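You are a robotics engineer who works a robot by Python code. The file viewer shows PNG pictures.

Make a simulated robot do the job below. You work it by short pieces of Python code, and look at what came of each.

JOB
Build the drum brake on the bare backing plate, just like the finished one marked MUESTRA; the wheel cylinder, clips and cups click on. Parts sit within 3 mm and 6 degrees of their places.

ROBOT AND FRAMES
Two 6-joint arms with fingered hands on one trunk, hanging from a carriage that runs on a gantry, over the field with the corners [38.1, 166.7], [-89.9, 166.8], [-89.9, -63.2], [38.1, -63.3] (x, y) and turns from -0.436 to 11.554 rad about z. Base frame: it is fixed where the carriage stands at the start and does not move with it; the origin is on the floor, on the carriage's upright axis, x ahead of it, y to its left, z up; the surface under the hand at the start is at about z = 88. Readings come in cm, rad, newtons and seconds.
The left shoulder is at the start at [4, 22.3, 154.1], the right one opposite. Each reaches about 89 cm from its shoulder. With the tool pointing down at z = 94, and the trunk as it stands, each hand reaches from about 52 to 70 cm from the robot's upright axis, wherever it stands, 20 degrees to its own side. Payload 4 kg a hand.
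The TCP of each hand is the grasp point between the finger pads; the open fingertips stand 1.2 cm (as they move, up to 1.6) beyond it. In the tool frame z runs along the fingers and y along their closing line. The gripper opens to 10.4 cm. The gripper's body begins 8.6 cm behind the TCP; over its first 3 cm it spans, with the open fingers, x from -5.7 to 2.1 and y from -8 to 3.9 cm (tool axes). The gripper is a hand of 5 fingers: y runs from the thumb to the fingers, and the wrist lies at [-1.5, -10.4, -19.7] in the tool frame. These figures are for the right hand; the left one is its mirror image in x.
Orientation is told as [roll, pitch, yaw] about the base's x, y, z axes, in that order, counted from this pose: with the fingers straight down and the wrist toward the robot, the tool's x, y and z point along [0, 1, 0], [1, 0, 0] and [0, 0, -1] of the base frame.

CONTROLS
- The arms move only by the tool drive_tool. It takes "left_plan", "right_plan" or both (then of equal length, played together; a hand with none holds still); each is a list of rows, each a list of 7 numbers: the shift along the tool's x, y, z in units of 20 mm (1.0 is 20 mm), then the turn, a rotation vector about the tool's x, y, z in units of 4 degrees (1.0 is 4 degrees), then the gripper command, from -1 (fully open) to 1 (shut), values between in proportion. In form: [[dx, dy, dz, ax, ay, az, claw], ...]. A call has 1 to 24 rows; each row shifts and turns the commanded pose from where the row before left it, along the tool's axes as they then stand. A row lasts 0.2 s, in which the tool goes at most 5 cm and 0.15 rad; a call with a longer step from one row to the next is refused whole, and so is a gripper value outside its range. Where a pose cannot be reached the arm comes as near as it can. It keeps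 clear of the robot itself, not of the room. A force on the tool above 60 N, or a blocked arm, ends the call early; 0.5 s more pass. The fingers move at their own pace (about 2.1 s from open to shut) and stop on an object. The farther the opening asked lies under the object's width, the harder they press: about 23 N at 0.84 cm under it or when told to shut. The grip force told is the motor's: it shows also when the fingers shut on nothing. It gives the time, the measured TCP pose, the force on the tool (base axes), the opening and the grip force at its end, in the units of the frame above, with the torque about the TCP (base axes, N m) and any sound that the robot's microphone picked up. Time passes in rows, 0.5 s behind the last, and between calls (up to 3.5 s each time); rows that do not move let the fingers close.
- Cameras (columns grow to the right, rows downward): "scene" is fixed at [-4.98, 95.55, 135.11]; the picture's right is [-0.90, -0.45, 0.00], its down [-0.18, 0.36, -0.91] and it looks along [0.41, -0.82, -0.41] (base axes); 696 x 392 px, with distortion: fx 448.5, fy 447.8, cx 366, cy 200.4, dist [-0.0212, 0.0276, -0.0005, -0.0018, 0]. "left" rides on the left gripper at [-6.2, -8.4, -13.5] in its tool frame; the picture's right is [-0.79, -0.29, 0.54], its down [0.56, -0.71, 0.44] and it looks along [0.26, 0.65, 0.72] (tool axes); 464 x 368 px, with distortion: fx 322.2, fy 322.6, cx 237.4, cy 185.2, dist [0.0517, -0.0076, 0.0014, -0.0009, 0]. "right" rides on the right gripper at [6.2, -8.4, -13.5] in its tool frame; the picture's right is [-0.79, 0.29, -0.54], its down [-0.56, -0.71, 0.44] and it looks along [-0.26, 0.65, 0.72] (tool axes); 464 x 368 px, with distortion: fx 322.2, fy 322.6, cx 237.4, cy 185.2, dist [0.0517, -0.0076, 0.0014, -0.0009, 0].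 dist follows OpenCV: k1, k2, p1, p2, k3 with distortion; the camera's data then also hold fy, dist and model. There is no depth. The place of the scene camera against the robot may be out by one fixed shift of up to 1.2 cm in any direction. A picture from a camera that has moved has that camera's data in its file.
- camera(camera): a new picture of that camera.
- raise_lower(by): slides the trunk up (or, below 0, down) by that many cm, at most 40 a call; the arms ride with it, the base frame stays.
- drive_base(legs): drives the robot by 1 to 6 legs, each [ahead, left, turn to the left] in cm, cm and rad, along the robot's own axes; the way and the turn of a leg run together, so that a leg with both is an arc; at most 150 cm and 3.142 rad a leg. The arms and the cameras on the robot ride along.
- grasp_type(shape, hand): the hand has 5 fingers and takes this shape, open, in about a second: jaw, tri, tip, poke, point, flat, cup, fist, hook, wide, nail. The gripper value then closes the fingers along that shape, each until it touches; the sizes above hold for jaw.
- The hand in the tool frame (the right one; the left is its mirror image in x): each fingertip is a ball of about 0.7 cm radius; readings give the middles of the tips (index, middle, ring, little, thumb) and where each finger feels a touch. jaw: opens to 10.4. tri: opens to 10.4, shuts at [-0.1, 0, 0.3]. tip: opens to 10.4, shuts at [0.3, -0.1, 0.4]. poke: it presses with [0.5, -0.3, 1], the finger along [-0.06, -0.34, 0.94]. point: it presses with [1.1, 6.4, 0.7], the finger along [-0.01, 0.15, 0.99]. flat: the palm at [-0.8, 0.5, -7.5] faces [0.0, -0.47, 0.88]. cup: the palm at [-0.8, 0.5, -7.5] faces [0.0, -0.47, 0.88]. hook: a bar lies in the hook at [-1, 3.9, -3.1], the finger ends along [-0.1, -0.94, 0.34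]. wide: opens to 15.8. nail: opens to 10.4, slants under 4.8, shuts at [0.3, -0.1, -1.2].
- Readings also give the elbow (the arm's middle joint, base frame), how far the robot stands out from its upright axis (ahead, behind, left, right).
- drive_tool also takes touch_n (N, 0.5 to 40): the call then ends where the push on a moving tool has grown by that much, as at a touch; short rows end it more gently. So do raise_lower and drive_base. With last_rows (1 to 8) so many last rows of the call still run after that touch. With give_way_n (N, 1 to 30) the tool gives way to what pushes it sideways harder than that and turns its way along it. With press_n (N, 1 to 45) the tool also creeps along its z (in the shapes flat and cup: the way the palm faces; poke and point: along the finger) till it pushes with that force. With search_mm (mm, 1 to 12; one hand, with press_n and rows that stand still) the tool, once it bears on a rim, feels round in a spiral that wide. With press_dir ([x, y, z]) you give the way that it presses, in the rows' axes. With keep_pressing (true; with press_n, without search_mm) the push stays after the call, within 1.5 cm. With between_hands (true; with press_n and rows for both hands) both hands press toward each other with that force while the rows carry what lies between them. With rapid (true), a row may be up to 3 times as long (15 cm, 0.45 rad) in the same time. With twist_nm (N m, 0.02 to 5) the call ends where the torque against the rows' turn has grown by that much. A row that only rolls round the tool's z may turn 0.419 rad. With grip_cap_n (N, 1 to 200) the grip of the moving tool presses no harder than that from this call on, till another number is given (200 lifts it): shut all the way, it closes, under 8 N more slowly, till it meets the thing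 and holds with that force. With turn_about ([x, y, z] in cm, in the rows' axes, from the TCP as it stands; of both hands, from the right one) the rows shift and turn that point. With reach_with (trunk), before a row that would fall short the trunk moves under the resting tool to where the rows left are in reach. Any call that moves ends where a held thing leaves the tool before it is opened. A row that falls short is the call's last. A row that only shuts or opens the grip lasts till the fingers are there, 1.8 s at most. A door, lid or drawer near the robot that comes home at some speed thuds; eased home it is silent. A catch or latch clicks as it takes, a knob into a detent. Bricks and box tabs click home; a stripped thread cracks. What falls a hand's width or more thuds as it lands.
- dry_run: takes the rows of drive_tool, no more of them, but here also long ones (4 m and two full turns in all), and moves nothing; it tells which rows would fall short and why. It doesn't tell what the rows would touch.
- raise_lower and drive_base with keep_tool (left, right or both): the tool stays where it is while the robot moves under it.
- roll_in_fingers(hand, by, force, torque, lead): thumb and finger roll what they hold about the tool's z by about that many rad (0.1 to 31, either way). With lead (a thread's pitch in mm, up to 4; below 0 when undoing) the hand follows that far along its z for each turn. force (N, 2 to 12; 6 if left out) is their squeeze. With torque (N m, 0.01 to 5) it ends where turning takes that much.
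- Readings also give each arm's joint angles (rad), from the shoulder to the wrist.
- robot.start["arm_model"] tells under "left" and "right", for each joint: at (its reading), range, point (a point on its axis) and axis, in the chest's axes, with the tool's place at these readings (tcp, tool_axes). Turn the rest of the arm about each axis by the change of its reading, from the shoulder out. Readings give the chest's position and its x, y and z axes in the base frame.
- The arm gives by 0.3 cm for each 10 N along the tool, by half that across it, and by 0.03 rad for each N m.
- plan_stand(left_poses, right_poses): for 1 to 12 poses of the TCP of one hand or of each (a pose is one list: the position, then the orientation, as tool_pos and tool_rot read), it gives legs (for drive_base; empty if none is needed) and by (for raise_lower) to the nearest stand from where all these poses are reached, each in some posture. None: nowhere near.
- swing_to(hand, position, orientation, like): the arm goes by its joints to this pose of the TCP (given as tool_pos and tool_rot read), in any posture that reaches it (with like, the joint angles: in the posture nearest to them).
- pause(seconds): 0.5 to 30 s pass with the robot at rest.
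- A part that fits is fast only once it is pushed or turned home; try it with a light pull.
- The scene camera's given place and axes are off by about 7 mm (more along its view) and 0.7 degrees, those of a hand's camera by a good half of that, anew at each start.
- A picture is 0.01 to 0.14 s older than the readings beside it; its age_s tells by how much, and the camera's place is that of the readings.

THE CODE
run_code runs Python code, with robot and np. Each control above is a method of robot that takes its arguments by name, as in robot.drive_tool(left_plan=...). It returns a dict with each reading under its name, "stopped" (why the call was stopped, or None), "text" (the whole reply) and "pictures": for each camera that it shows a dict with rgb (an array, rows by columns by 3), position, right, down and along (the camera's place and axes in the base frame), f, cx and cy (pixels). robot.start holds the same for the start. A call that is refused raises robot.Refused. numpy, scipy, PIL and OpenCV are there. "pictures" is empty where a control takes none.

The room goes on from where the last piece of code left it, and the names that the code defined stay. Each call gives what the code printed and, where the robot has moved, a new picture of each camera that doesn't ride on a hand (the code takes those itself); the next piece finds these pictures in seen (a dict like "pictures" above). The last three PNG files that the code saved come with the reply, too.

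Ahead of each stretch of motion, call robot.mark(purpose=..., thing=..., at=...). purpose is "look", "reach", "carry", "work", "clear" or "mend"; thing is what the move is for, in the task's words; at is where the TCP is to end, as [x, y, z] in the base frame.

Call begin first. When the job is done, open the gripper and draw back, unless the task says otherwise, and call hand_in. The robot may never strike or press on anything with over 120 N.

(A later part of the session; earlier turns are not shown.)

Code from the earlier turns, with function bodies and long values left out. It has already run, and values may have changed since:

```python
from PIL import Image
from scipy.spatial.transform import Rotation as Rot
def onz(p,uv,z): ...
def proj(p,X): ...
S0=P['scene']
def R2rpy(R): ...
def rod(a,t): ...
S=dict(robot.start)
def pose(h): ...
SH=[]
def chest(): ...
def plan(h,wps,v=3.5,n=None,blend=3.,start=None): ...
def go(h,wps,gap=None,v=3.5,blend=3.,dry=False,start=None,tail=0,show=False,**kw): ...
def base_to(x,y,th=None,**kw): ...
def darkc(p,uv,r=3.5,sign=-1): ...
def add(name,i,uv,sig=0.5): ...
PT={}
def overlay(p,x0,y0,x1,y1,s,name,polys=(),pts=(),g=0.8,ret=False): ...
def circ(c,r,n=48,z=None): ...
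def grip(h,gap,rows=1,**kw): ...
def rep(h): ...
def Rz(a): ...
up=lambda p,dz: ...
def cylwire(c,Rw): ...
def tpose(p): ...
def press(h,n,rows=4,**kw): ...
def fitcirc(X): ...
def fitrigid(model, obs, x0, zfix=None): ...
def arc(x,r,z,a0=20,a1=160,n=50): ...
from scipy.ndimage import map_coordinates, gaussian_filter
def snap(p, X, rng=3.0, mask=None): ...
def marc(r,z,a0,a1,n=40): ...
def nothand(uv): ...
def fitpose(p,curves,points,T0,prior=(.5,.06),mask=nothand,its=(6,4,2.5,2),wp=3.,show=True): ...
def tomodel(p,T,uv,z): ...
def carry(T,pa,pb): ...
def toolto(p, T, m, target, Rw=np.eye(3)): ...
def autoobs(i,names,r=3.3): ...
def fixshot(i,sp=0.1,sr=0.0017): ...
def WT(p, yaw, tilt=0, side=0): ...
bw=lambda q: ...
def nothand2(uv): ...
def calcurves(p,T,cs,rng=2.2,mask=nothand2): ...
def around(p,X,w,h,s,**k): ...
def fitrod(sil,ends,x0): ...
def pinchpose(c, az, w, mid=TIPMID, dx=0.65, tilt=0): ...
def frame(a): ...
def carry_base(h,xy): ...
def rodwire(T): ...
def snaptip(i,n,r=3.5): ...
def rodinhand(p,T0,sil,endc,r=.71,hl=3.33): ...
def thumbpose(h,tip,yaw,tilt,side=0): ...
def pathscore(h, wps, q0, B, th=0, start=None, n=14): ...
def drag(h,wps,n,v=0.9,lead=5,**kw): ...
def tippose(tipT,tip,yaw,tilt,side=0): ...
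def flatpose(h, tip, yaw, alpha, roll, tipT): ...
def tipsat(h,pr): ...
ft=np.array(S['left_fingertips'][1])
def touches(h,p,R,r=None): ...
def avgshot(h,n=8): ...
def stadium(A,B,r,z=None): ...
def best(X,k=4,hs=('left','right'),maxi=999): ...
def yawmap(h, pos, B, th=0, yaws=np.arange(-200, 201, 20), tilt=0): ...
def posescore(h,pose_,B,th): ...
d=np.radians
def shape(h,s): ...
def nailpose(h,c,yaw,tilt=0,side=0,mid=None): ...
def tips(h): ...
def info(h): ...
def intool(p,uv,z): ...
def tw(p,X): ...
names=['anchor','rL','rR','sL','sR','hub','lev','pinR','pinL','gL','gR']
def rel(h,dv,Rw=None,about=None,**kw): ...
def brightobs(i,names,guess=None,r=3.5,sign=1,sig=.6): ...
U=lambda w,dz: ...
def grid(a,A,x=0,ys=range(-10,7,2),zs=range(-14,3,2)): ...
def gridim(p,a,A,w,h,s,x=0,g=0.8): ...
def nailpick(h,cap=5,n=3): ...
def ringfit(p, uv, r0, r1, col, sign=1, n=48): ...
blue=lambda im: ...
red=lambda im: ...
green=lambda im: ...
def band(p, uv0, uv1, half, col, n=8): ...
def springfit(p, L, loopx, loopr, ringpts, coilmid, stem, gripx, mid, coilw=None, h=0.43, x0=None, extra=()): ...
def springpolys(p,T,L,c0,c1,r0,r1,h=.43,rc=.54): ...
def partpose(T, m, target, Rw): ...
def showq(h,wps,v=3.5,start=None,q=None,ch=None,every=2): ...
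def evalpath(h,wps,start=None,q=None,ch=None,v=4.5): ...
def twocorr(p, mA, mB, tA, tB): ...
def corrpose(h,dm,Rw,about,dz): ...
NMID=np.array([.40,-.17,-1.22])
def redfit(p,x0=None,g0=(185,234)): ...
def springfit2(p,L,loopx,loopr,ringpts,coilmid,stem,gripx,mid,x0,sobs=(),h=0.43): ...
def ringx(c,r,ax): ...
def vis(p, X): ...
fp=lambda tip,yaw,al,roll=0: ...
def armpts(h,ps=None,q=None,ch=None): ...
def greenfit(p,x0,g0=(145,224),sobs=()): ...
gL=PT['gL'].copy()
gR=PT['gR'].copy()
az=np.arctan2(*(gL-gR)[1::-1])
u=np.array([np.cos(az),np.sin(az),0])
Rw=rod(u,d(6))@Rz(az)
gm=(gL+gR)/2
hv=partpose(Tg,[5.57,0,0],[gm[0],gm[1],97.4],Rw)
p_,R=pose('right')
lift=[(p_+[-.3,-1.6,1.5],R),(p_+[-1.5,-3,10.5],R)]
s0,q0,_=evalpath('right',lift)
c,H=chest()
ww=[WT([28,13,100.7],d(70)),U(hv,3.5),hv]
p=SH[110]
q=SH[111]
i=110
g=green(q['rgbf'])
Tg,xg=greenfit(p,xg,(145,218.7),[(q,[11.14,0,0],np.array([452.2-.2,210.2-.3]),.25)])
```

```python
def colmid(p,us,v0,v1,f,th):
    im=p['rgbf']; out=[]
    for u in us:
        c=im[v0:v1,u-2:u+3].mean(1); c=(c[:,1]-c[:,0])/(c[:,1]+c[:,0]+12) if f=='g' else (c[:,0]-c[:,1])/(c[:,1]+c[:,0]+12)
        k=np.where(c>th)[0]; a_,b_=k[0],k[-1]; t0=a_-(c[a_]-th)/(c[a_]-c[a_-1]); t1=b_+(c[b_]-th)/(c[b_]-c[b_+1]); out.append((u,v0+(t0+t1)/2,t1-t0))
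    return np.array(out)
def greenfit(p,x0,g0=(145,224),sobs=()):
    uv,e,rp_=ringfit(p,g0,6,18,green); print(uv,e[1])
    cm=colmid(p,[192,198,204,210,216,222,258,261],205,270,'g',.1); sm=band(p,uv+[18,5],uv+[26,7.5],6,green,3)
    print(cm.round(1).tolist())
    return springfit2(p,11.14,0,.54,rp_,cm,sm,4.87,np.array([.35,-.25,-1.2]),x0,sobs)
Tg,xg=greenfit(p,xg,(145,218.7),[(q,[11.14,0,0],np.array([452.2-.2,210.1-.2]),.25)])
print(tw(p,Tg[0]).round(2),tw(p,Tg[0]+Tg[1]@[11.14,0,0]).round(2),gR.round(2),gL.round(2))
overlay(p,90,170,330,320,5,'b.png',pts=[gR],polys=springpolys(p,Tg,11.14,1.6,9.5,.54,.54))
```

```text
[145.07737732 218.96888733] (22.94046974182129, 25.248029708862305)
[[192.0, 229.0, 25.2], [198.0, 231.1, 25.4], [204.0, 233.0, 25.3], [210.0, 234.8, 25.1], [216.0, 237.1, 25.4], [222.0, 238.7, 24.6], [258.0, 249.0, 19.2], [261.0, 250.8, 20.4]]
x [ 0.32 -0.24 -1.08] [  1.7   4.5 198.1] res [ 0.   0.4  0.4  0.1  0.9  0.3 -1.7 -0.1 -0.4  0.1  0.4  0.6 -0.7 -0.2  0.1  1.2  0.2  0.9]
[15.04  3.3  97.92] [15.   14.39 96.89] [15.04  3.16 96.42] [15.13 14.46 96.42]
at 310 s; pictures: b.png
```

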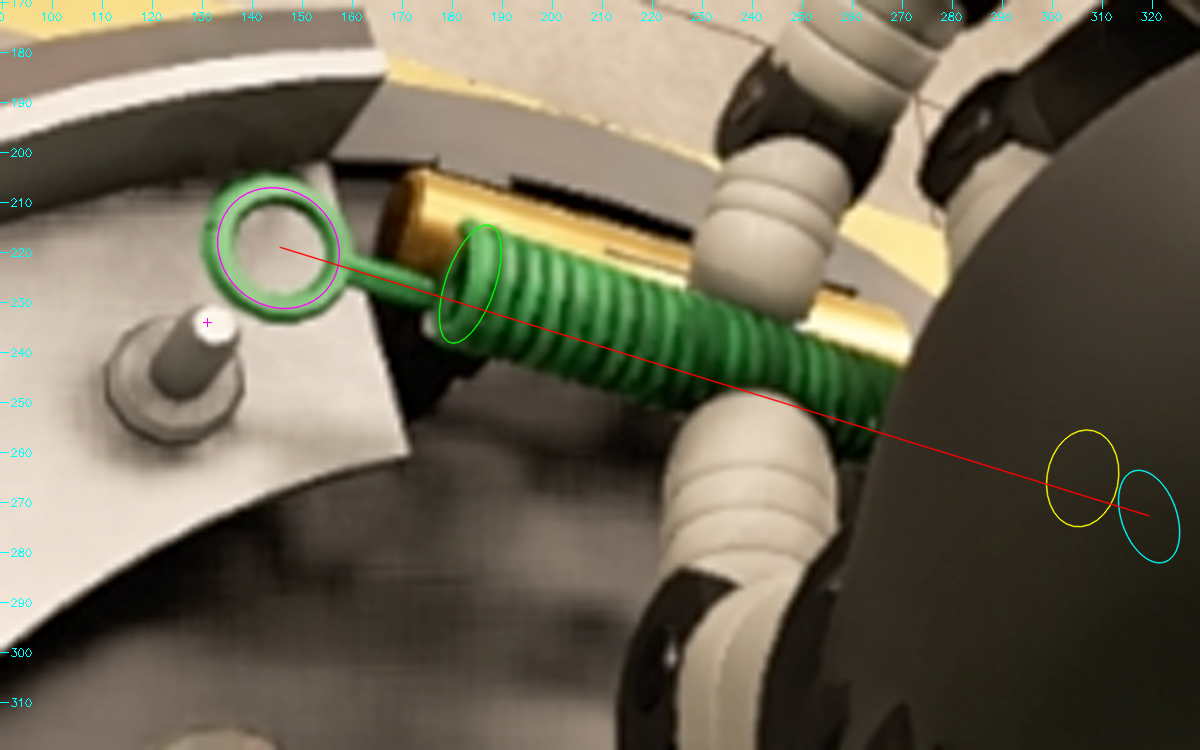

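```python
def alignpose(h,p,mA,mB,tA,tB):
    # pose (in reading terms) that takes tool-frame points mA,mB from where the picture p shows them to tA,tB
    A_,B_=tw(p,mA),tw(p,mB); v0=B_-A_; v1=np.array(tB,float)-tA
    Rw=Rot.align_vectors([v1/np.linalg.norm(v1)],[v0/np.linalg.norm(v0)])[0].as_matrix()
    dm=(np.array(tA,float)+tB)/2-(A_+B_)/2; print('shift',dm.round(2),'rot',np.degrees(Rot.from_matrix(Rw).as_rotvec()).round(1))
    return corrpose(h,dm,Rw,(np.array(mA)+mB)/2,0)
gR=np.array([15.04,3.24,96.42]); mB=Tg[0]+Tg[1]@[11.14,0,0]
w=alignpose('right',p,Tg[0],mB,[15.04,3.27,96.85],[15.12,14.43,96.75])
go('right',[w],v=.9,touch_n=2.5); info('right')
p=avgshot('right',4); q=avgshot('scene',6)
overlay(p,90,170,330,320,5,'b.png',pts=[gR],polys=springpolys(p,Tg,11.14,1.6,9.5,.54,.54))
Image.fromarray(around(q,gL,40,30,24,polys=springpolys(p,Tg,11.14,1.6,9.5,.54,.54)[1:2],pts=[gL])).save('c.png')
g=green(q['rgbf']); print(np.arange(446,458)); print(g[206:216,446:458].round())
```

```text
shift [ 0.06  0.01 -0.6 ] rot [ 4.8 -0.  -0.6]
right pos [14.85, 8.35, 96.14] rot [-0.029, -0.14, 2.816] F [0.4, 0.7, 0.1] T [-0.01, 0.02, 0.01] gap 0.71 grip 5.2 t 311.1
{'right_touch': [[0.52, 0.41, -1.17], None, None, None, [0.17, -0.83, -1.2]], "right joints allow a turn about the tool's z of": [3.84, -0.698]}
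idx [14.03  7.8  97.41] thumb [16.23  7.74 97.21] tool [0.75, 0.77, -1.2] [0.1, -1.34, -1.27]
touch [[14.44, 7.9, 97.34], None, None, None, [15.72, 7.84, 97.21]]
shot 112 right
shot 113 scene
[446 447 448 449 450 451 452 453 454 455 456 457]
[[ -2.  -2.  -1.   3.  13.  26.  33.  33.  19.  37.  40.  33.]
 [ -3.  -2.  -1.   3.  12.  26.  35.  35.  31.  28.  25.  18.]
 [ -3.  -2.   2.   8.  16.  27.  38.  40.  34.  23.  14.   7.]
 [ -2.   2.  12.  21.  27.  34.  42.  45.  37.  21.   8.   2.]
 [ -1.   7.  22.  36.  41.  43.  47.  50.  42.  24.   7.   0.]
 [ -1.   8.  24.  39.  46.  44.  45.  46.  39.  22.   6.  -1.]
 [ -2.   4.  16.  28.  34.  33.  32.  29.  22.  11.   1.  -4.]
 [ -4.  -1.   4.  11.  14.  12.  10.   6.   2.  -3.  -7. -10.]
 [ -6.  -5.  -4.  -3.  -4.  -6.  -9. -12. -15. -17. -19. -21.]
 [-12. -13. -14. -15. -18. -21. -24. -27. -30. -31. -33. -35.]]
at 311 s; pictures: scene, b.png, c.png
```

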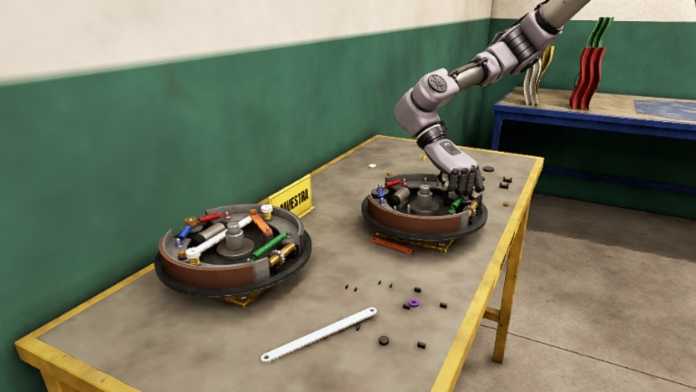

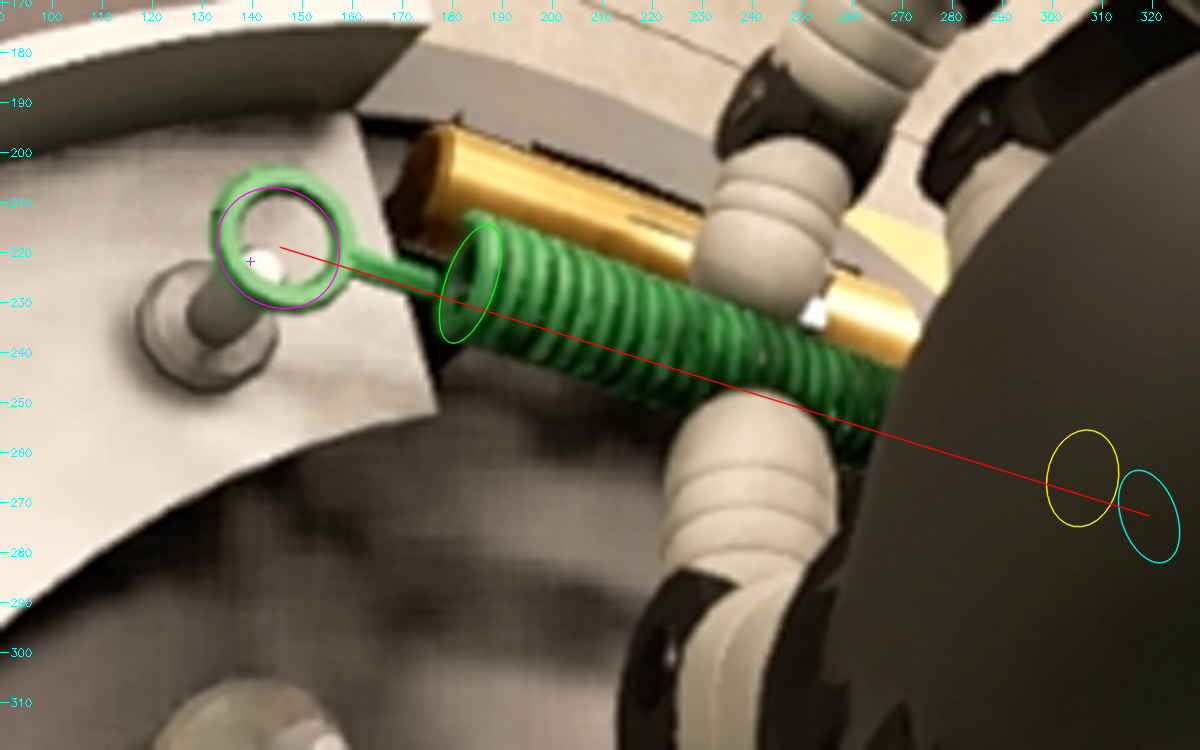

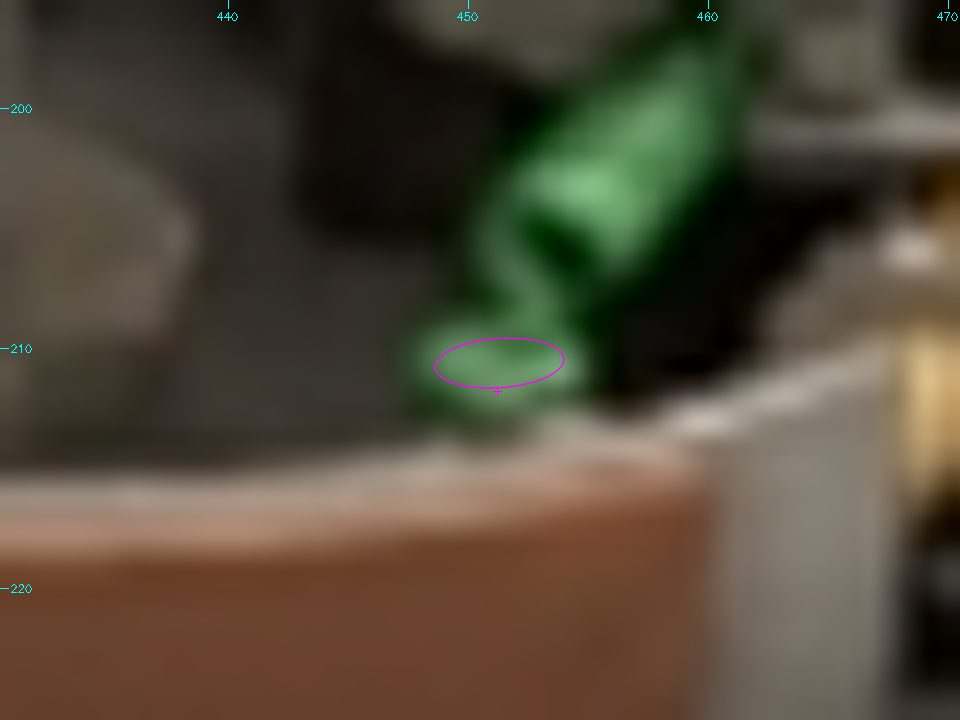

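```python
p_,R=pose('right'); Rw=rod([1,0,0],d(1.5)); c=p_+R@(Tg[0]+Tg[1]@[5.57,0,0])
go('right',[(c+[0.02,0,-1.2]+Rw@(p_-c),Rw@R)],v=.35,touch_n=2.5); info('right')
p=avgshot('right',2); q=avgshot('scene',6)
overlay(p,90,170,330,320,5,'b.png',pts=[gR])
Image.fromarray(around(q,gL,40,30,24,pts=[gL])).save('c.png')
```

```text
STOPPED: stopped in row 6 (right hand): the force on the tool changed by as much as was asked; the commanded pose now lies on the row's line, as far along as the tool got
right pos [14.98, 8.51, 95.06] rot [-0.049, -0.147, 2.82] F [0.5, -0.6, 1.4] T [-0.02, 0.02, 0.03] gap 0.7 grip 5.9 t 313.0
{'right_touch': [[0.47, 0.43, -1.17], None, None, None, [0.18, -0.69, -1.25]], "right joints allow a turn about the tool's z of": [3.84, -0.698], 'stopped in row 6 (right hand)': "the force on the tool changed by as much as was asked; the commanded pose now lies on the row's line, as far along as the tool got"}
idx [14.04  7.97 96.4 ] thumb [16.35  7.95 96.22] tool [0.75, 0.91, -1.26] [0.03, -1.29, -1.37]
touch [[14.57, 8.09, 96.26], None, None, None, [15.72, 8.01, 96.19]]
shot 114 right
shot 115 scene
at 313 s; pictures: scene, b.png, c.png
```

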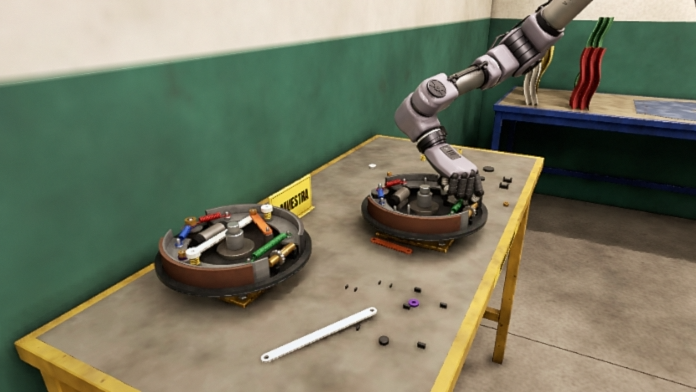

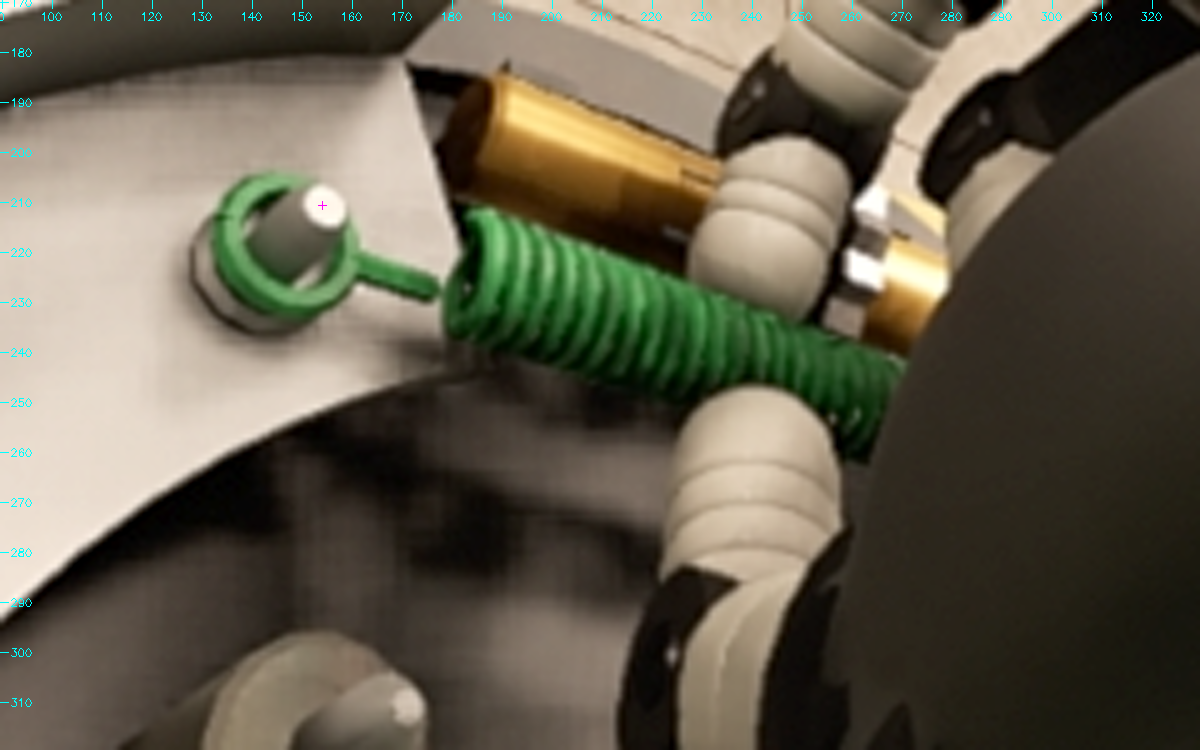

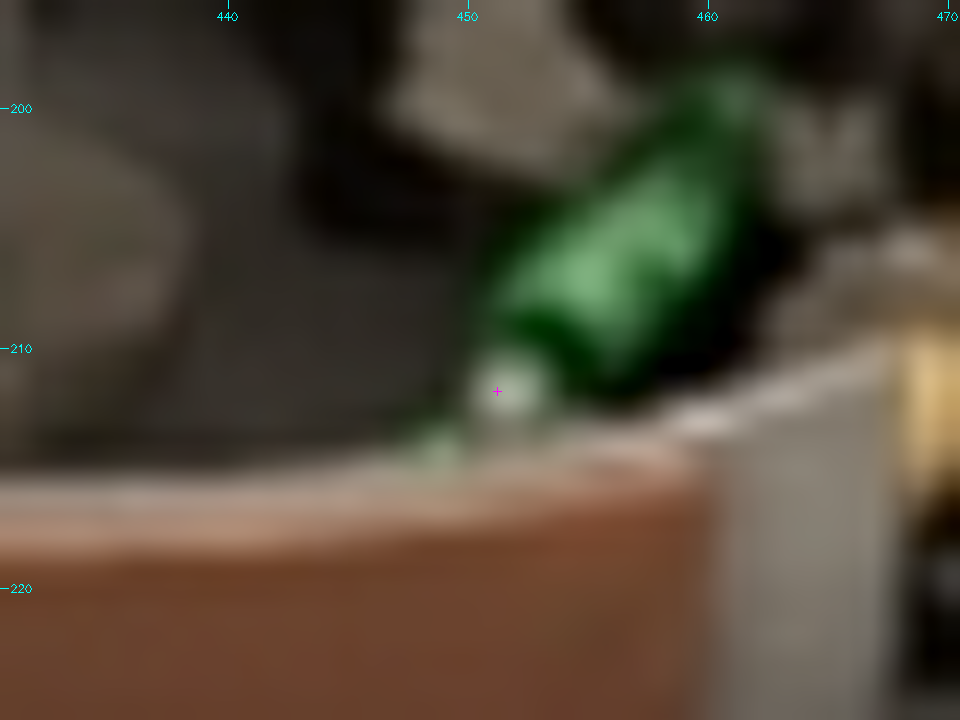

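```python
robot.mark(purpose='clear',thing='green spring',at=[14.5,7,102])
grip('right',1.6,rows=2); info('right')
p_,R=pose('right'); go('right',[(p_+[0,0,2],R),WT([14.3,7.5,102],d(150))],v=2.2,blend=.8); info('right')
p=avgshot('right',3); overlay(p,0,100,464,368,2,'a.png',pts=[PT[n] for n in names])
q=SH[106]; lvA=onz(q,darkc(q,(408,250.3),2),88.45); lvB=onz(q,darkc(q,(373.5,238.7),2),88.45); print(lvA,lvB,np.linalg.norm(lvA-lvB))
q=avgshot('scene',4); overlay(q,350,160,490,270,8,'c.png',polys=[stadium(lvA,lvB,.9)])
```

```text
right pos [14.97, 8.52, 95.04] rot [-0.052, -0.148, 2.818] F [0.6, -0.8, 0.2] T [0.0, 0.0, -0.02] gap 1.62 grip 0.0 t 314.7
{'left_mean force': [-0.12, -0.04, -0.01], 'right_mean force': [-0.01, -0.13, 0.0], "right joints allow a turn about the tool's z of": [3.84, -0.698]}
idx [13.61  8.13 96.43] thumb [16.62  7.9  96.09] tool [0.74, 1.36, -1.24] [-0.01, -1.59, -1.3]
right pos [14.26, 7.61, 102.18] rot [0.002, 0.002, 2.616] F [0.6, 0.1, 0.3] T [-0.01, 0.03, 0.02] gap 1.59 grip 0.0 t 316.6
{"right joints allow a turn about the tool's z of": [0.349, -0.698]}
idx [ 12.71   7.66 103.42] thumb [ 15.64   6.82 103.48] tool [0.74, 1.36, -1.24] [-0.01, -1.59, -1.3]
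shot 116 right
[22.09031085 19.90676659 88.45      ] [30.82274575 17.77285442 88.45      ] 8.989382651940435
shot 117 scene
at 317 s; pictures: scene, a.png, c.png
```

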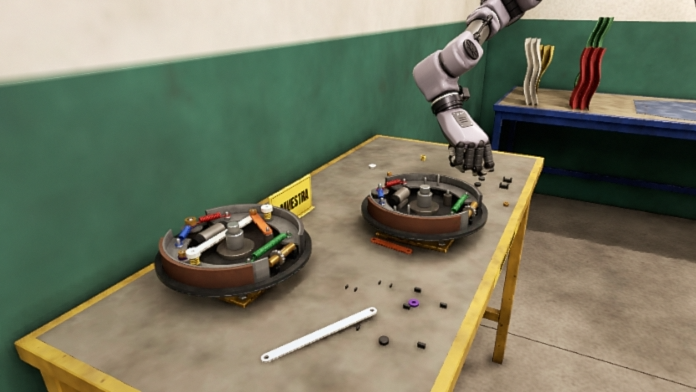

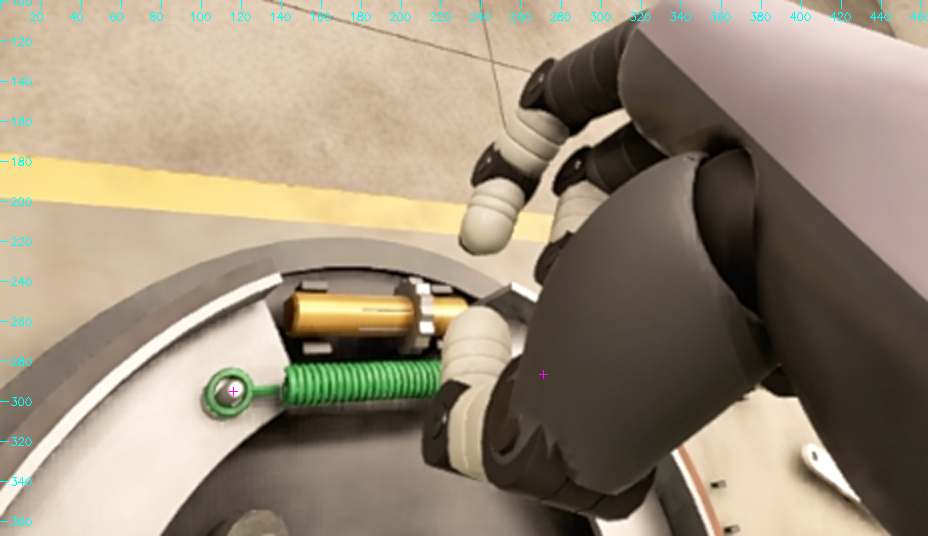

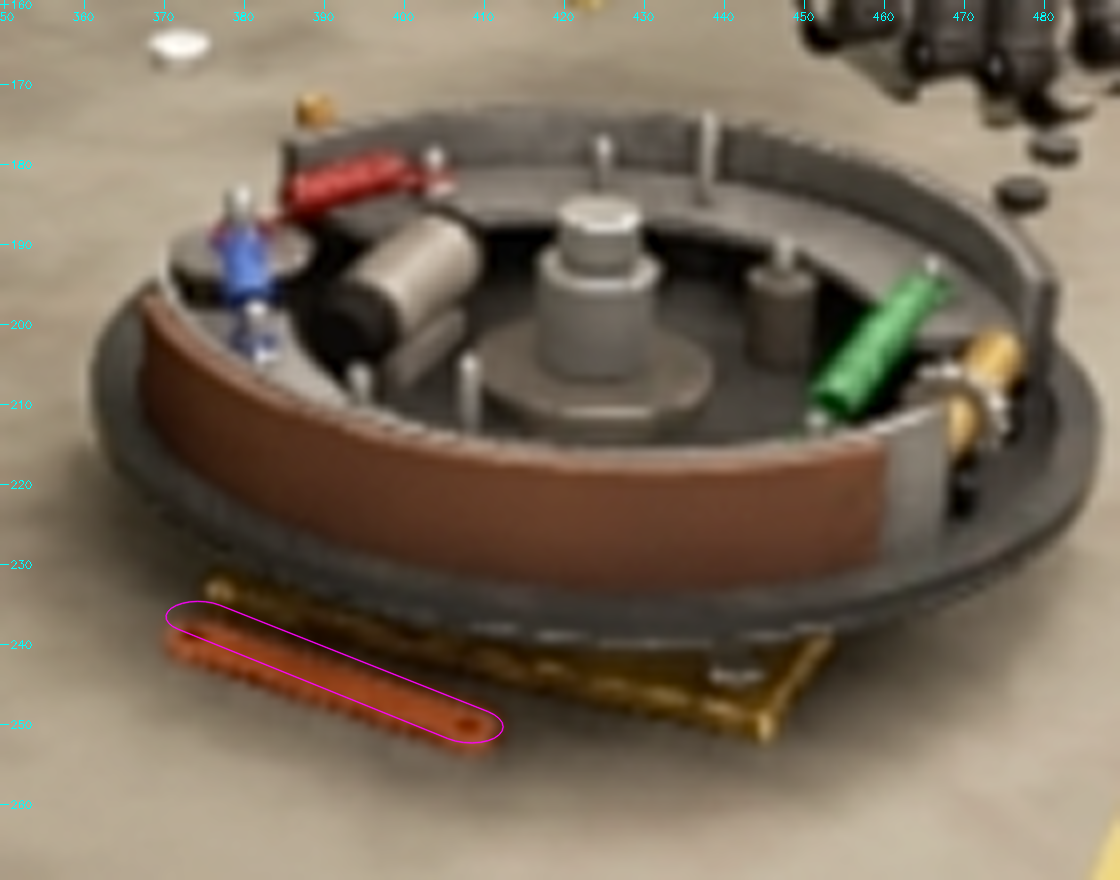

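```python
lvA=onz(q,(408-.2,250.3-.3),88.45); lvB=onz(q,(373.6-.2,238.8-.3),88.45); print(lvA,lvB,np.linalg.norm(lvA-lvB))
fl=lambda tip,yaw,al,roll=0:flatpose('left',tip,yaw,al,roll,ft)
tasks=dict(f0=fl([27.4,17.35,88.7],-73,3),f1=fl([26,27.3,88.7],-76,12),f2=fl([25,27,93],-76,8),spick=WT([23.5,48,87.6],d(-25)),splace=WT([26.3,12.5,95.5],d(6)),sup=WT([26.3,12.5,100],d(6)),sp=WT([14.9,35.8,87.6],d(-30)),spl=WT([26.3,18,96],d(-60)),lpick=WT([25.3,29,87.6],d(-95)),lplA=WT([22.6,1.9,95.5],d(-118)),lplB=WT([22.6,1.9,95.5],d(62)))
Bs=np.array([(x,y,149.15) for x in np.arange(-36,6,3.) for y in np.arange(-36,18,3.)])
RES={}
for th in (-20,0,15):
    sc={k:posescore('left',v,Bs,d(th)) for k,v in tasks.items()}; RES[th]=sc
    for grp in (['f0','f1','f2'],['spick','splace','sup'],['f0','f1','f2','spick','splace','sup','sp','spl'],['lpick','lplA'],['lpick','lplB'],['f0','f1','f2','spick','splace','sup','sp','spl','lpick','lplA'],['f0','f1','f2','spick','splace','sup','sp','spl','lpick','lplB']):
        m=np.min([sc[k] for k in grp],0); j=m.argmax(); print(th,grp,round(m[j],2),Bs[j,:2])
```

```text
[22.13469177 19.89204009 88.45      ] [30.6267866 18.6461046 88.45     ] 8.583008210847538
-20 ['f0', 'f1', 'f2'] 0.74 [-18.  15.]
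-20 ['spick', 'splace', 'sup'] 0.48 [-21.  -6.]
-20 ['f0', 'f1', 'f2', 'spick', 'splace', 'sup', 'sp', 'spl'] 0.26 [-21.   0.]
-20 ['lpick', 'lplA'] 0.48 [-12. -18.]
-20 ['lpick', 'lplB'] 0.31 [ -9. -24.]
-20 ['f0', 'f1', 'f2', 'spick', 'splace', 'sup', 'sp', 'spl', 'lpick', 'lplA'] 0.21 [-24.   3.]
-20 ['f0', 'f1', 'f2', 'spick', 'splace', 'sup', 'sp', 'spl', 'lpick', 'lplB'] -1.0 [-36. -36.]
0 ['f0', 'f1', 'f2'] 0.75 [-3.  0.]
0 ['spick', 'splace', 'sup'] 0.36 [ -9. -15.]
0 ['f0', 'f1', 'f2', 'spick', 'splace', 'sup', 'sp', 'spl'] 0.05 [-6. -9.]
0 ['lpick', 'lplA'] 0.26 [  3. -27.]
0 ['lpick', 'lplB'] 0.22 [  3. -30.]
0 ['f0', 'f1', 'f2', 'spick', 'splace', 'sup', 'sp', 'spl', 'lpick', 'lplA'] -1.0 [-36. -36.]
0 ['f0', 'f1', 'f2', 'spick', 'splace', 'sup', 'sp', 'spl', 'lpick', 'lplB'] -1.0 [-36. -36.]
15 ['f0', 'f1', 'f2'] 0.55 [3. 6.]
15 ['spick', 'splace', 'sup'] 0.24 [  3. -18.]
15 ['f0', 'f1', 'f2', 'spick', 'splace', 'sup', 'sp', 'spl'] -1.0 [-36. -36.]
15 ['lpick', 'lplA'] -1.0 [-36. -36.]
15 ['lpick', 'lplB'] -1.0 [-36. -36.]
15 ['f0', 'f1', 'f2', 'spick', 'splace', 'sup', 'sp', 'spl', 'lpick', 'lplA'] -1.0 [-36. -36.]
15 ['f0', 'f1', 'f2', 'spick', 'splace', 'sup', 'sp', 'spl', 'lpick', 'lplB'] -1.0 [-36. -36.]
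at 317 s; pictures: none, as the robot has not moved
```

```python
for uv in [(494,106),(690,122)]: print('bench',onz(S0,uv,88).round(0))
w0=fl([27.4,17.35,88.7],-73,3)
robot.mark(purpose='reach',thing='lever',at=w0[0].round(1).tolist())
base_to(-19,9,d(-20)); print(S['robot x, y, heading']); rep('left'); rep('right')
dv=np.array([np.cos(d(107)),np.sin(d(107)),0]); T0=np.array([27.4,17.35,0])
ww=[fl(T0+10.5*dv+[0,0,100],-82,9),fl(T0+9.5*dv+[0,0,91],-73,5),fl(T0+6.5*dv+[0,0,89.6],-73,3)]
print(tips('left')); print(evalpath('left',ww))
print([ (w_[0]+w_[1]@ft).round(1) for w_ in plan('left',ww,3.0)])
```

```text
bench [  35. -131.   88.]
bench [ -48. -138.   88.]
[-18.74, 9.06, -0.348]
left pos [23.53, 26.81, 98.9] rot [0.001, -0.307, -1.92] F [-0.6, 0.1, 0.2] T [-0.03, 0.04, -0.04] gap 0.01 grip 0.0 t 320.8
right pos [-5.45, -36.38, 102.02] rot [0.002, 0.0, 1.127] F [-1.0, 0.1, 0.0] T [0.0, 0.0, -0.01] gap 1.59 grip 0.1 t 320.8
[[ 19.18  19.27 104.43]
 [ 21.18  17.51 103.91]
 [ 23.89  17.63 104.11]
 [ 26.97  19.07 104.62]
 [ 18.47  24.4  105.12]]
(np.float64(0.5603992116160932), array([-0.21001422,  0.57640093,  0.        ,  1.15017108,  1.97798948, -1.01508776, -1.94976153]), np.float64(0.1701445209370902))
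[array([ 21.4,  18. , 103.7]), array([ 21.8,  19.1, 103.2]), array([ 22.3,  20.8, 102.5]), array([ 23. ,  22.7, 101.7]), array([ 23.6,  24.8, 100.9]), array([24.1, 26.5, 99.8]), array([24.4, 27.1, 97.8]), array([24.5, 26.8, 95.1]), array([24.6, 26.6, 92.4]), array([24.9, 25.5, 90.6]), array([25.3, 24.1, 89.9]), array([25.5, 23.6, 89.6])]
at 321 s; pictures: scene
```

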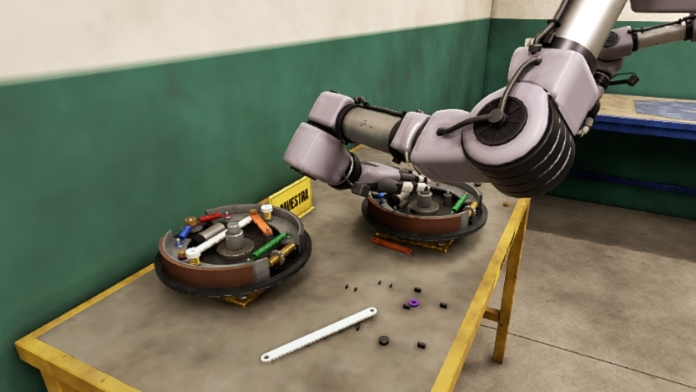

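```python
go('left',ww[:2]+[fl(T0+6.5*dv+[0,0,89.65],-73,3),fl([27.4,17.35,89.5],-73,3)],v=2.6,blend=1.5); rep('left'); print(tips('left'))
r=go('left',[fl([27.4,17.35,88.55],-73,3)],v=.3,touch_n=4); rep('left'); print(tips('left')); print(touches('left',*pose('left')))
```

```text
left pos [23.81, 25.43, 83.22] rot [-0.002, -0.434, -1.277] F [0.4, 0.0, 0.0] T [0.02, -0.02, 0.03] gap 0.01 grip 0.1 t 324.4
{"left joints allow a turn about the tool's z of": [1.745, -0.873]}
[[24.63 17.53 89.79]
 [27.31 17.26 89.39]
 [29.4  18.99 89.45]
 [30.99 22.03 89.65]
 [20.98 21.26 89.91]]
left pos [23.84, 25.35, 82.55] rot [-0.004, -0.444, -1.265] F [0.1, 1.1, 1.5] T [-0.19, -0.09, 0.03] gap 0.01 grip 0.0 t 325.9
{'left_touch': [None, [0.78, 11.21, -1.78], [3.47, 9.56, -2.0], None, None], "left joints allow a turn about the tool's z of": [1.745, -0.873]}
[[24.74 17.53 89.2 ]
 [27.41 17.38 88.89]
 [29.47 18.93 89.09]
 [31.05 22.1  89.02]
 [21.04 21.22 89.28]]
[None, [27.41, 16.66, 88.97], [29.5, 18.98, 88.45], None, None]
at 326 s; pictures: scene
```

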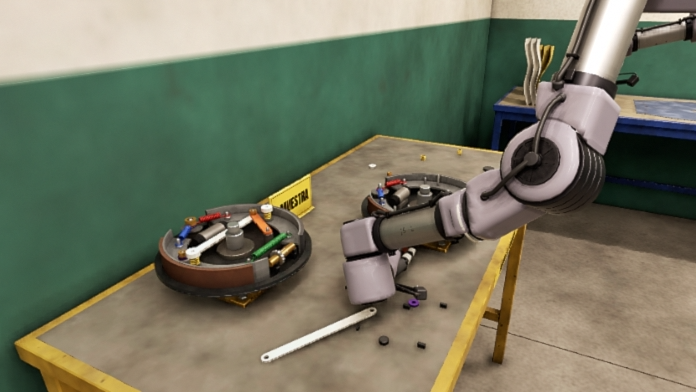

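```python
robot.mark(purpose='work',thing='lever',at=fl([26,27.3,88.7],-75,12,5)[0].round(1).tolist())
p_,R=pose('left'); t0=p_+R@ft; print(t0)
r=drag('left',[fl(t0+[-.05,.35,-.1],-73,4,6)],4.5,v=.5,lead=0); print(tips('left')); print(touches('left',*pose('left')))
```

```text
[27.42394372 17.37782721 88.79006478]
left pos [24.56, 25.92, 82.53] rot [0.115, -0.423, -1.324] F [0.9, -2.6, 7.3] T [-0.36, -0.06, -0.02] gap 9.57 grip 0.1 t 328.5
{'left_touch': [[-1.4, 9.15, -2.21], [1.02, 9.5, -2.03], None, None, [-4.11, 5.41, -3.95]], "left joints allow a turn about the tool's z of": [1.745, -0.873]}
[[24.76 18.05 88.62]
 [27.4  17.55 88.72]
 [29.47 19.33 89.04]
 [31.08 22.27 89.5 ]
 [21.09 21.49 88.74]]
[[24.8, 18.24, 88.14], [27.22, 18.56, 88.38], None, None, [21.02, 21.4, 87.9]]
at 329 s; pictures: scene
```

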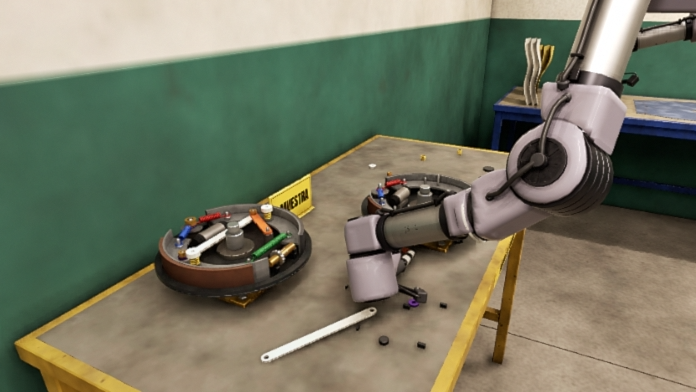

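```python
p_,R=pose('left'); t0=p_+R@ft; print(t0,'cam',p_+R@[-6.2,-8.4,-13.5])
z=t0[2]+.05
w=[fl([t0[0]-.15,t0[1]+2,z],-73,8,4.5),fl([t0[0]-.5,t0[1]+5,z],-73,14,3.5),fl([t0[0]-1.2,t0[1]+10,z],-73,17,3)]
for w_ in w: print([(w_[0]+w_[1]@np.array(t))[2].round(2) for t in S['left_fingertips']])
print(len(plan('left',w,1.0,blend=2)))
r=drag('left',w,3,v=1.0,lead=0); print(tips('left')); print(touches('left',*pose('left')))
p=avgshot('left',2); overlay(p,0,0,464,368,2,'a.png',g=.7)
```

```text
[27.46200649 17.61085231 88.68426868] cam [13.94064175 36.51958629 90.6619125 ]
[np.float64(88.82), np.float64(88.76), np.float64(89.11), np.float64(89.68), np.float64(89.34)]
[np.float64(88.99), np.float64(88.76), np.float64(89.17), np.float64(89.95), np.float64(90.0)]
[np.float64(89.07), np.float64(88.76), np.float64(89.2), np.float64(90.08), np.float64(90.32)]
14
left pos [22.48, 36.94, 84.71] rot [0.058, -0.186, -1.29] F [-0.5, -1.1, 3.3] T [-0.2, -0.17, -0.06] gap 9.57 grip 0.0 t 331.8
{'left_touch': [None, [1.05, 10.06, -1.65], [3.47, 9.58, -1.8], None, None], "left joints allow a turn about the tool's z of": [1.92, -0.698]}
[[23.4  27.93 88.66]
 [26.13 27.53 88.73]
 [28.24 29.18 88.97]
 [29.77 32.09 89.97]
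 [19.62 31.22 90.19]]
[None, [26.05, 28.01, 88.25], [28.21, 29.18, 88.45], None, None]
shot 118 left
at 332 s; pictures: scene, a.png
```

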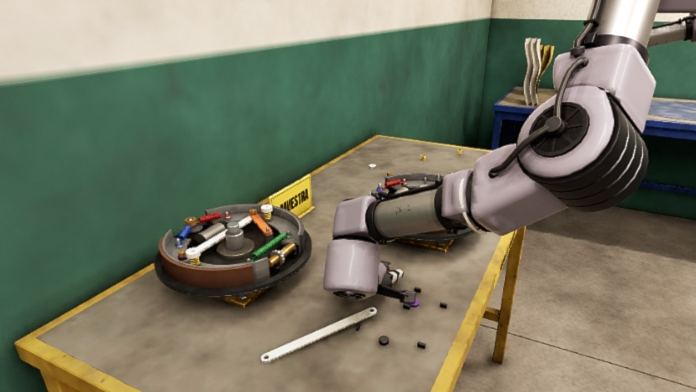

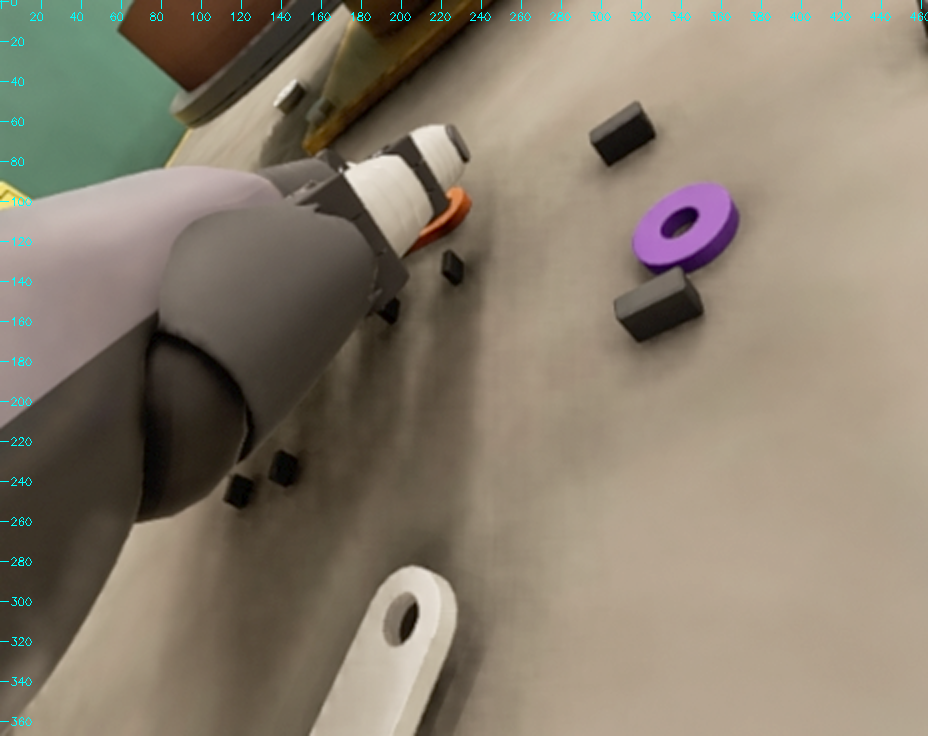

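```python
sA=PT['sA'].copy(); sB=PT['sB'].copy(); us=(sB-sA)/np.linalg.norm(sB-sA); gs=(sA+sB)/2+2.3*us; azs=np.degrees(np.arctan2(us[1],us[0])); print(gs,azs)
NML=NMID*[-1,1,1]
pks=nailpose('left',[gs[0],gs[1],89.3],azs+90+8,mid=NML)
p_,R=pose('left')
robot.mark(purpose='reach',thing='strut',at=pks[0].round(1).tolist())
go('left',[(p_+[0,0.1,2.5],R),WT([23,41,96.5],d(-50))],v=3,blend=1.5)
shape('left','nail')
print(evalpath('left',[U(pks,3.5),pks]))
p=avgshot('left',3); overlay(p,0,0,464,368,2,'b.png')
go('left',[U(pks,3.2)],gap=2.9,v=2,tail=1); info('left')
p=avgshot('left',3); overlay(p,0,0,464,368,2,'a.png',polys=[stadium(sA,sB,.85)])
q=avgshot('scene',4); overlay(q,330,240,450,330,9,'c.png')
```

```text
[23.46809446 47.79299149 88.98446033] -121.03497378226679
(np.float64(0.3570564485376402), array([-0.62776855,  0.75541898,  0.        ,  1.61788509,  0.75438935, -0.3319174 , -0.02957878]), np.float64(0.14644645664424752))
shot 119 left
left pos [23.76, 48.03, 91.3] rot [-0.004, 0.0, -0.402] F [-0.5, -1.0, 0.7] T [0.04, -0.01, -0.02] gap 2.94 grip 0.1 t 337.8
{"left joints allow a turn about the tool's z of": [0.0, -2.967]}
idx [25.37 46.4  92.5 ] thumb [21.76 48.97 92.58] tool [-0.88, 2.12, -1.2] [0.08, -2.21, -1.28]
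shot 120 left
shot 121 scene
at 338 s; pictures: scene, b.png, a.png, c.png
```

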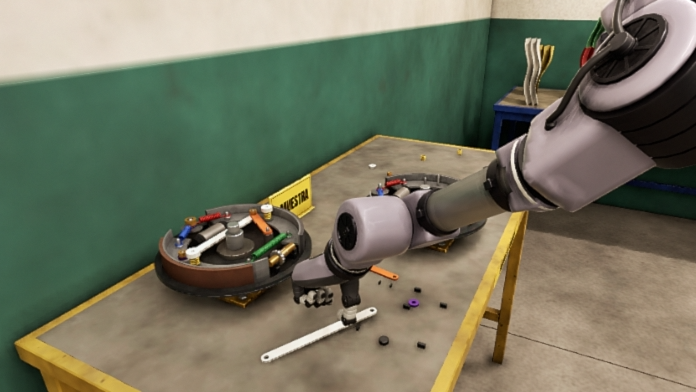

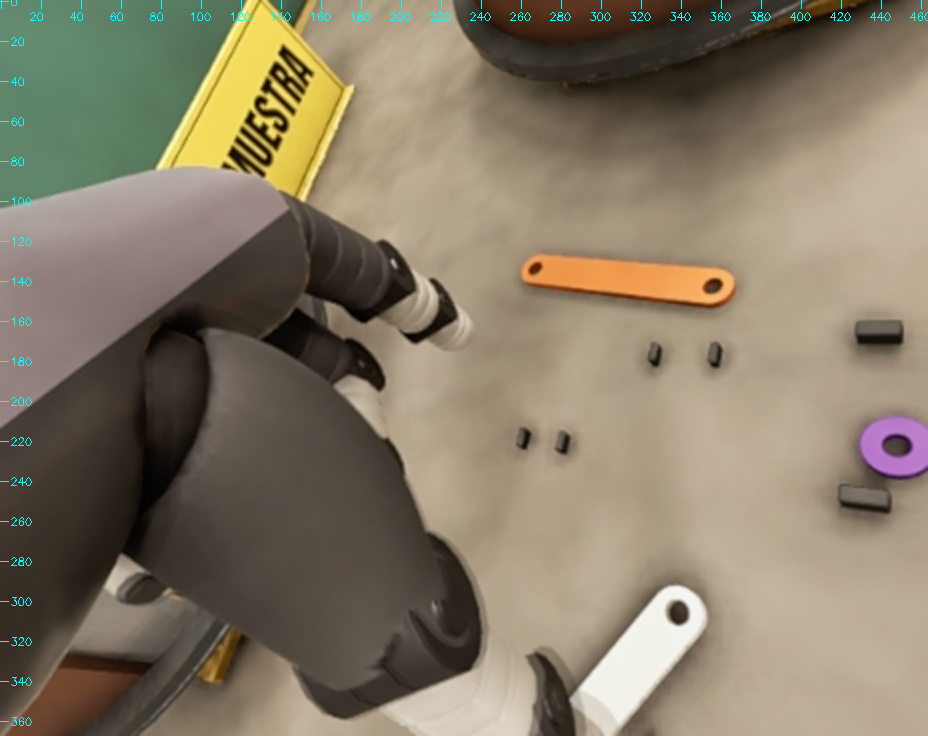

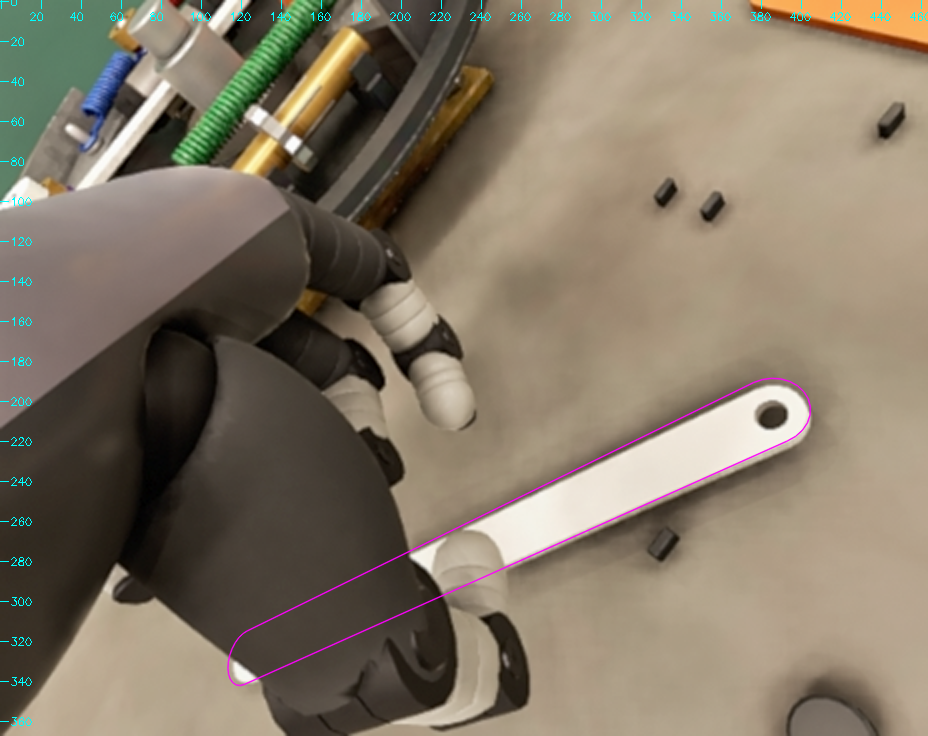

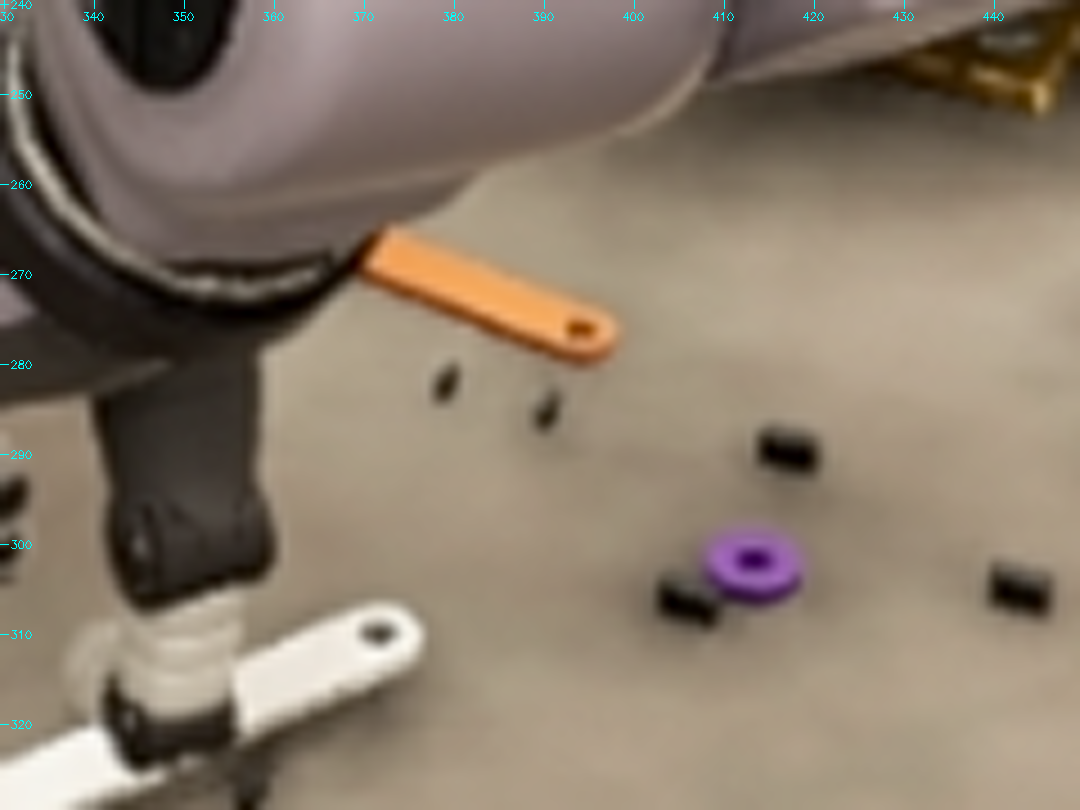

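```python
def edgecirc(p,uv,z,r0,r1,n=36,f=lambda im:im.mean(2),sign=1,sel=None):
    g=f(p.get('rgbf',p['rgb']).astype(float)); c=onz(p,uv,z)
    for it in range(3):
        pts=[]
        for a in np.linspace(0,2*np.pi,n,endpoint=False):
            if sel and not sel(a): continue
            rr=np.arange(r0,r1,.01); u=proj(p,np.c_[c[0]+rr*np.cos(a),c[1]+rr*np.sin(a),np.full(len(rr),z)])
            v=map_coordinates(g,[u[:,1],u[:,0]],order=1); dv_=sign*np.gradient(v); w=np.clip(dv_-.5*dv_.max(),0,None); r=(w@rr)/w.sum(); pts.append([c[0]+r*np.cos(a),c[1]+r*np.sin(a),z])
        pts=np.array(pts); A=np.c_[2*pts[:,:2],np.ones(len(pts))]; s=np.linalg.lstsq(A,(pts[:,:2]**2).sum(1),rcond=None)[0]; c=np.r_[s[:2],z]; r=np.sqrt(s[2]+s[:2]@s[:2])
    return c,r,np.std(np.linalg.norm(pts-c,axis=1))
p=SH[119]; add('sB',119,darkc(p,(339,306),7),.6); add('purple',119,darkc(p,(447.5,222),9),1); fixshot(119)
R_=lambda im:im[...,0]
print('lever',edgecirc(p,(267,133.5),88.45,.15,.65,f=R_),edgecirc(p,(356,142.5),88.45,.15,.65,f=R_))
print('strut',edgecirc(p,(339,306),89.25,.15,.65),edgecirc(SH[120],(385.5,206.5),89.25,.15,.65))
print('spacer',edgecirc(p,(447.5,222),88.45,.15,.75,f=lambda im:im[...,2]),edgecirc(p,(447.5,222),88.45,.7,1.4,f=lambda im:im[...,2]-im[...,1],sign=-1,sel=lambda a:np.cos(a)>-.3))
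lvB=edgecirc(p,(267,133.5),88.45,.15,.65,f=R_)[0]; lvA=edgecirc(p,(356,142.5),88.45,.15,.65,f=R_)[0]
overlay(p,250,110,380,170,9,'a.png',polys=[stadium(lvA,lvB,.8),circ(lvA,.42),circ(lvB,.42)])
p=SH[120]; add('sB',120,darkc(p,(385.5,206.5),9),.5); fixshot(120)
overlay(p,240,170,420,300,6,'b.png',polys=[stadium(sA,sB,.78)])
```

```text
DP [0.05 0.02 0.02] [-0.01 -0.   -0.01] [-0.1 -0.6  0.3  0.5]
lever (array([29.33716327, 28.54519743, 88.45      ]), np.float64(0.3403764250465411), np.float64(0.00900987913403656)) (array([20.98688375, 30.04706639, 88.45      ]), np.float64(0.3486083508597426), np.float64(0.006836129284728695))
strut (array([19.9108122 , 41.89943517, 89.25      ]), np.float64(0.33551734869303146), np.float64(0.007646362744698836)) (array([19.80607904, 41.95466567, 89.25      ]), np.float64(0.35560439360136176), np.float64(0.012233205502875157))
spacer (array([14.92404302, 35.78783527, 88.45      ]), np.float64(0.3511042517217588), np.float64(0.0038875301439674015)) (array([14.90722813, 35.80023265, 88.45      ]), np.float64(0.9230834654047796), np.float64(0.005311442910110992))
DP [ 0.09 -0.05  0.08] [-0.01  0.    0.01] [-0.  -0.3]
at 338 s; pictures: a.png, b.png
```

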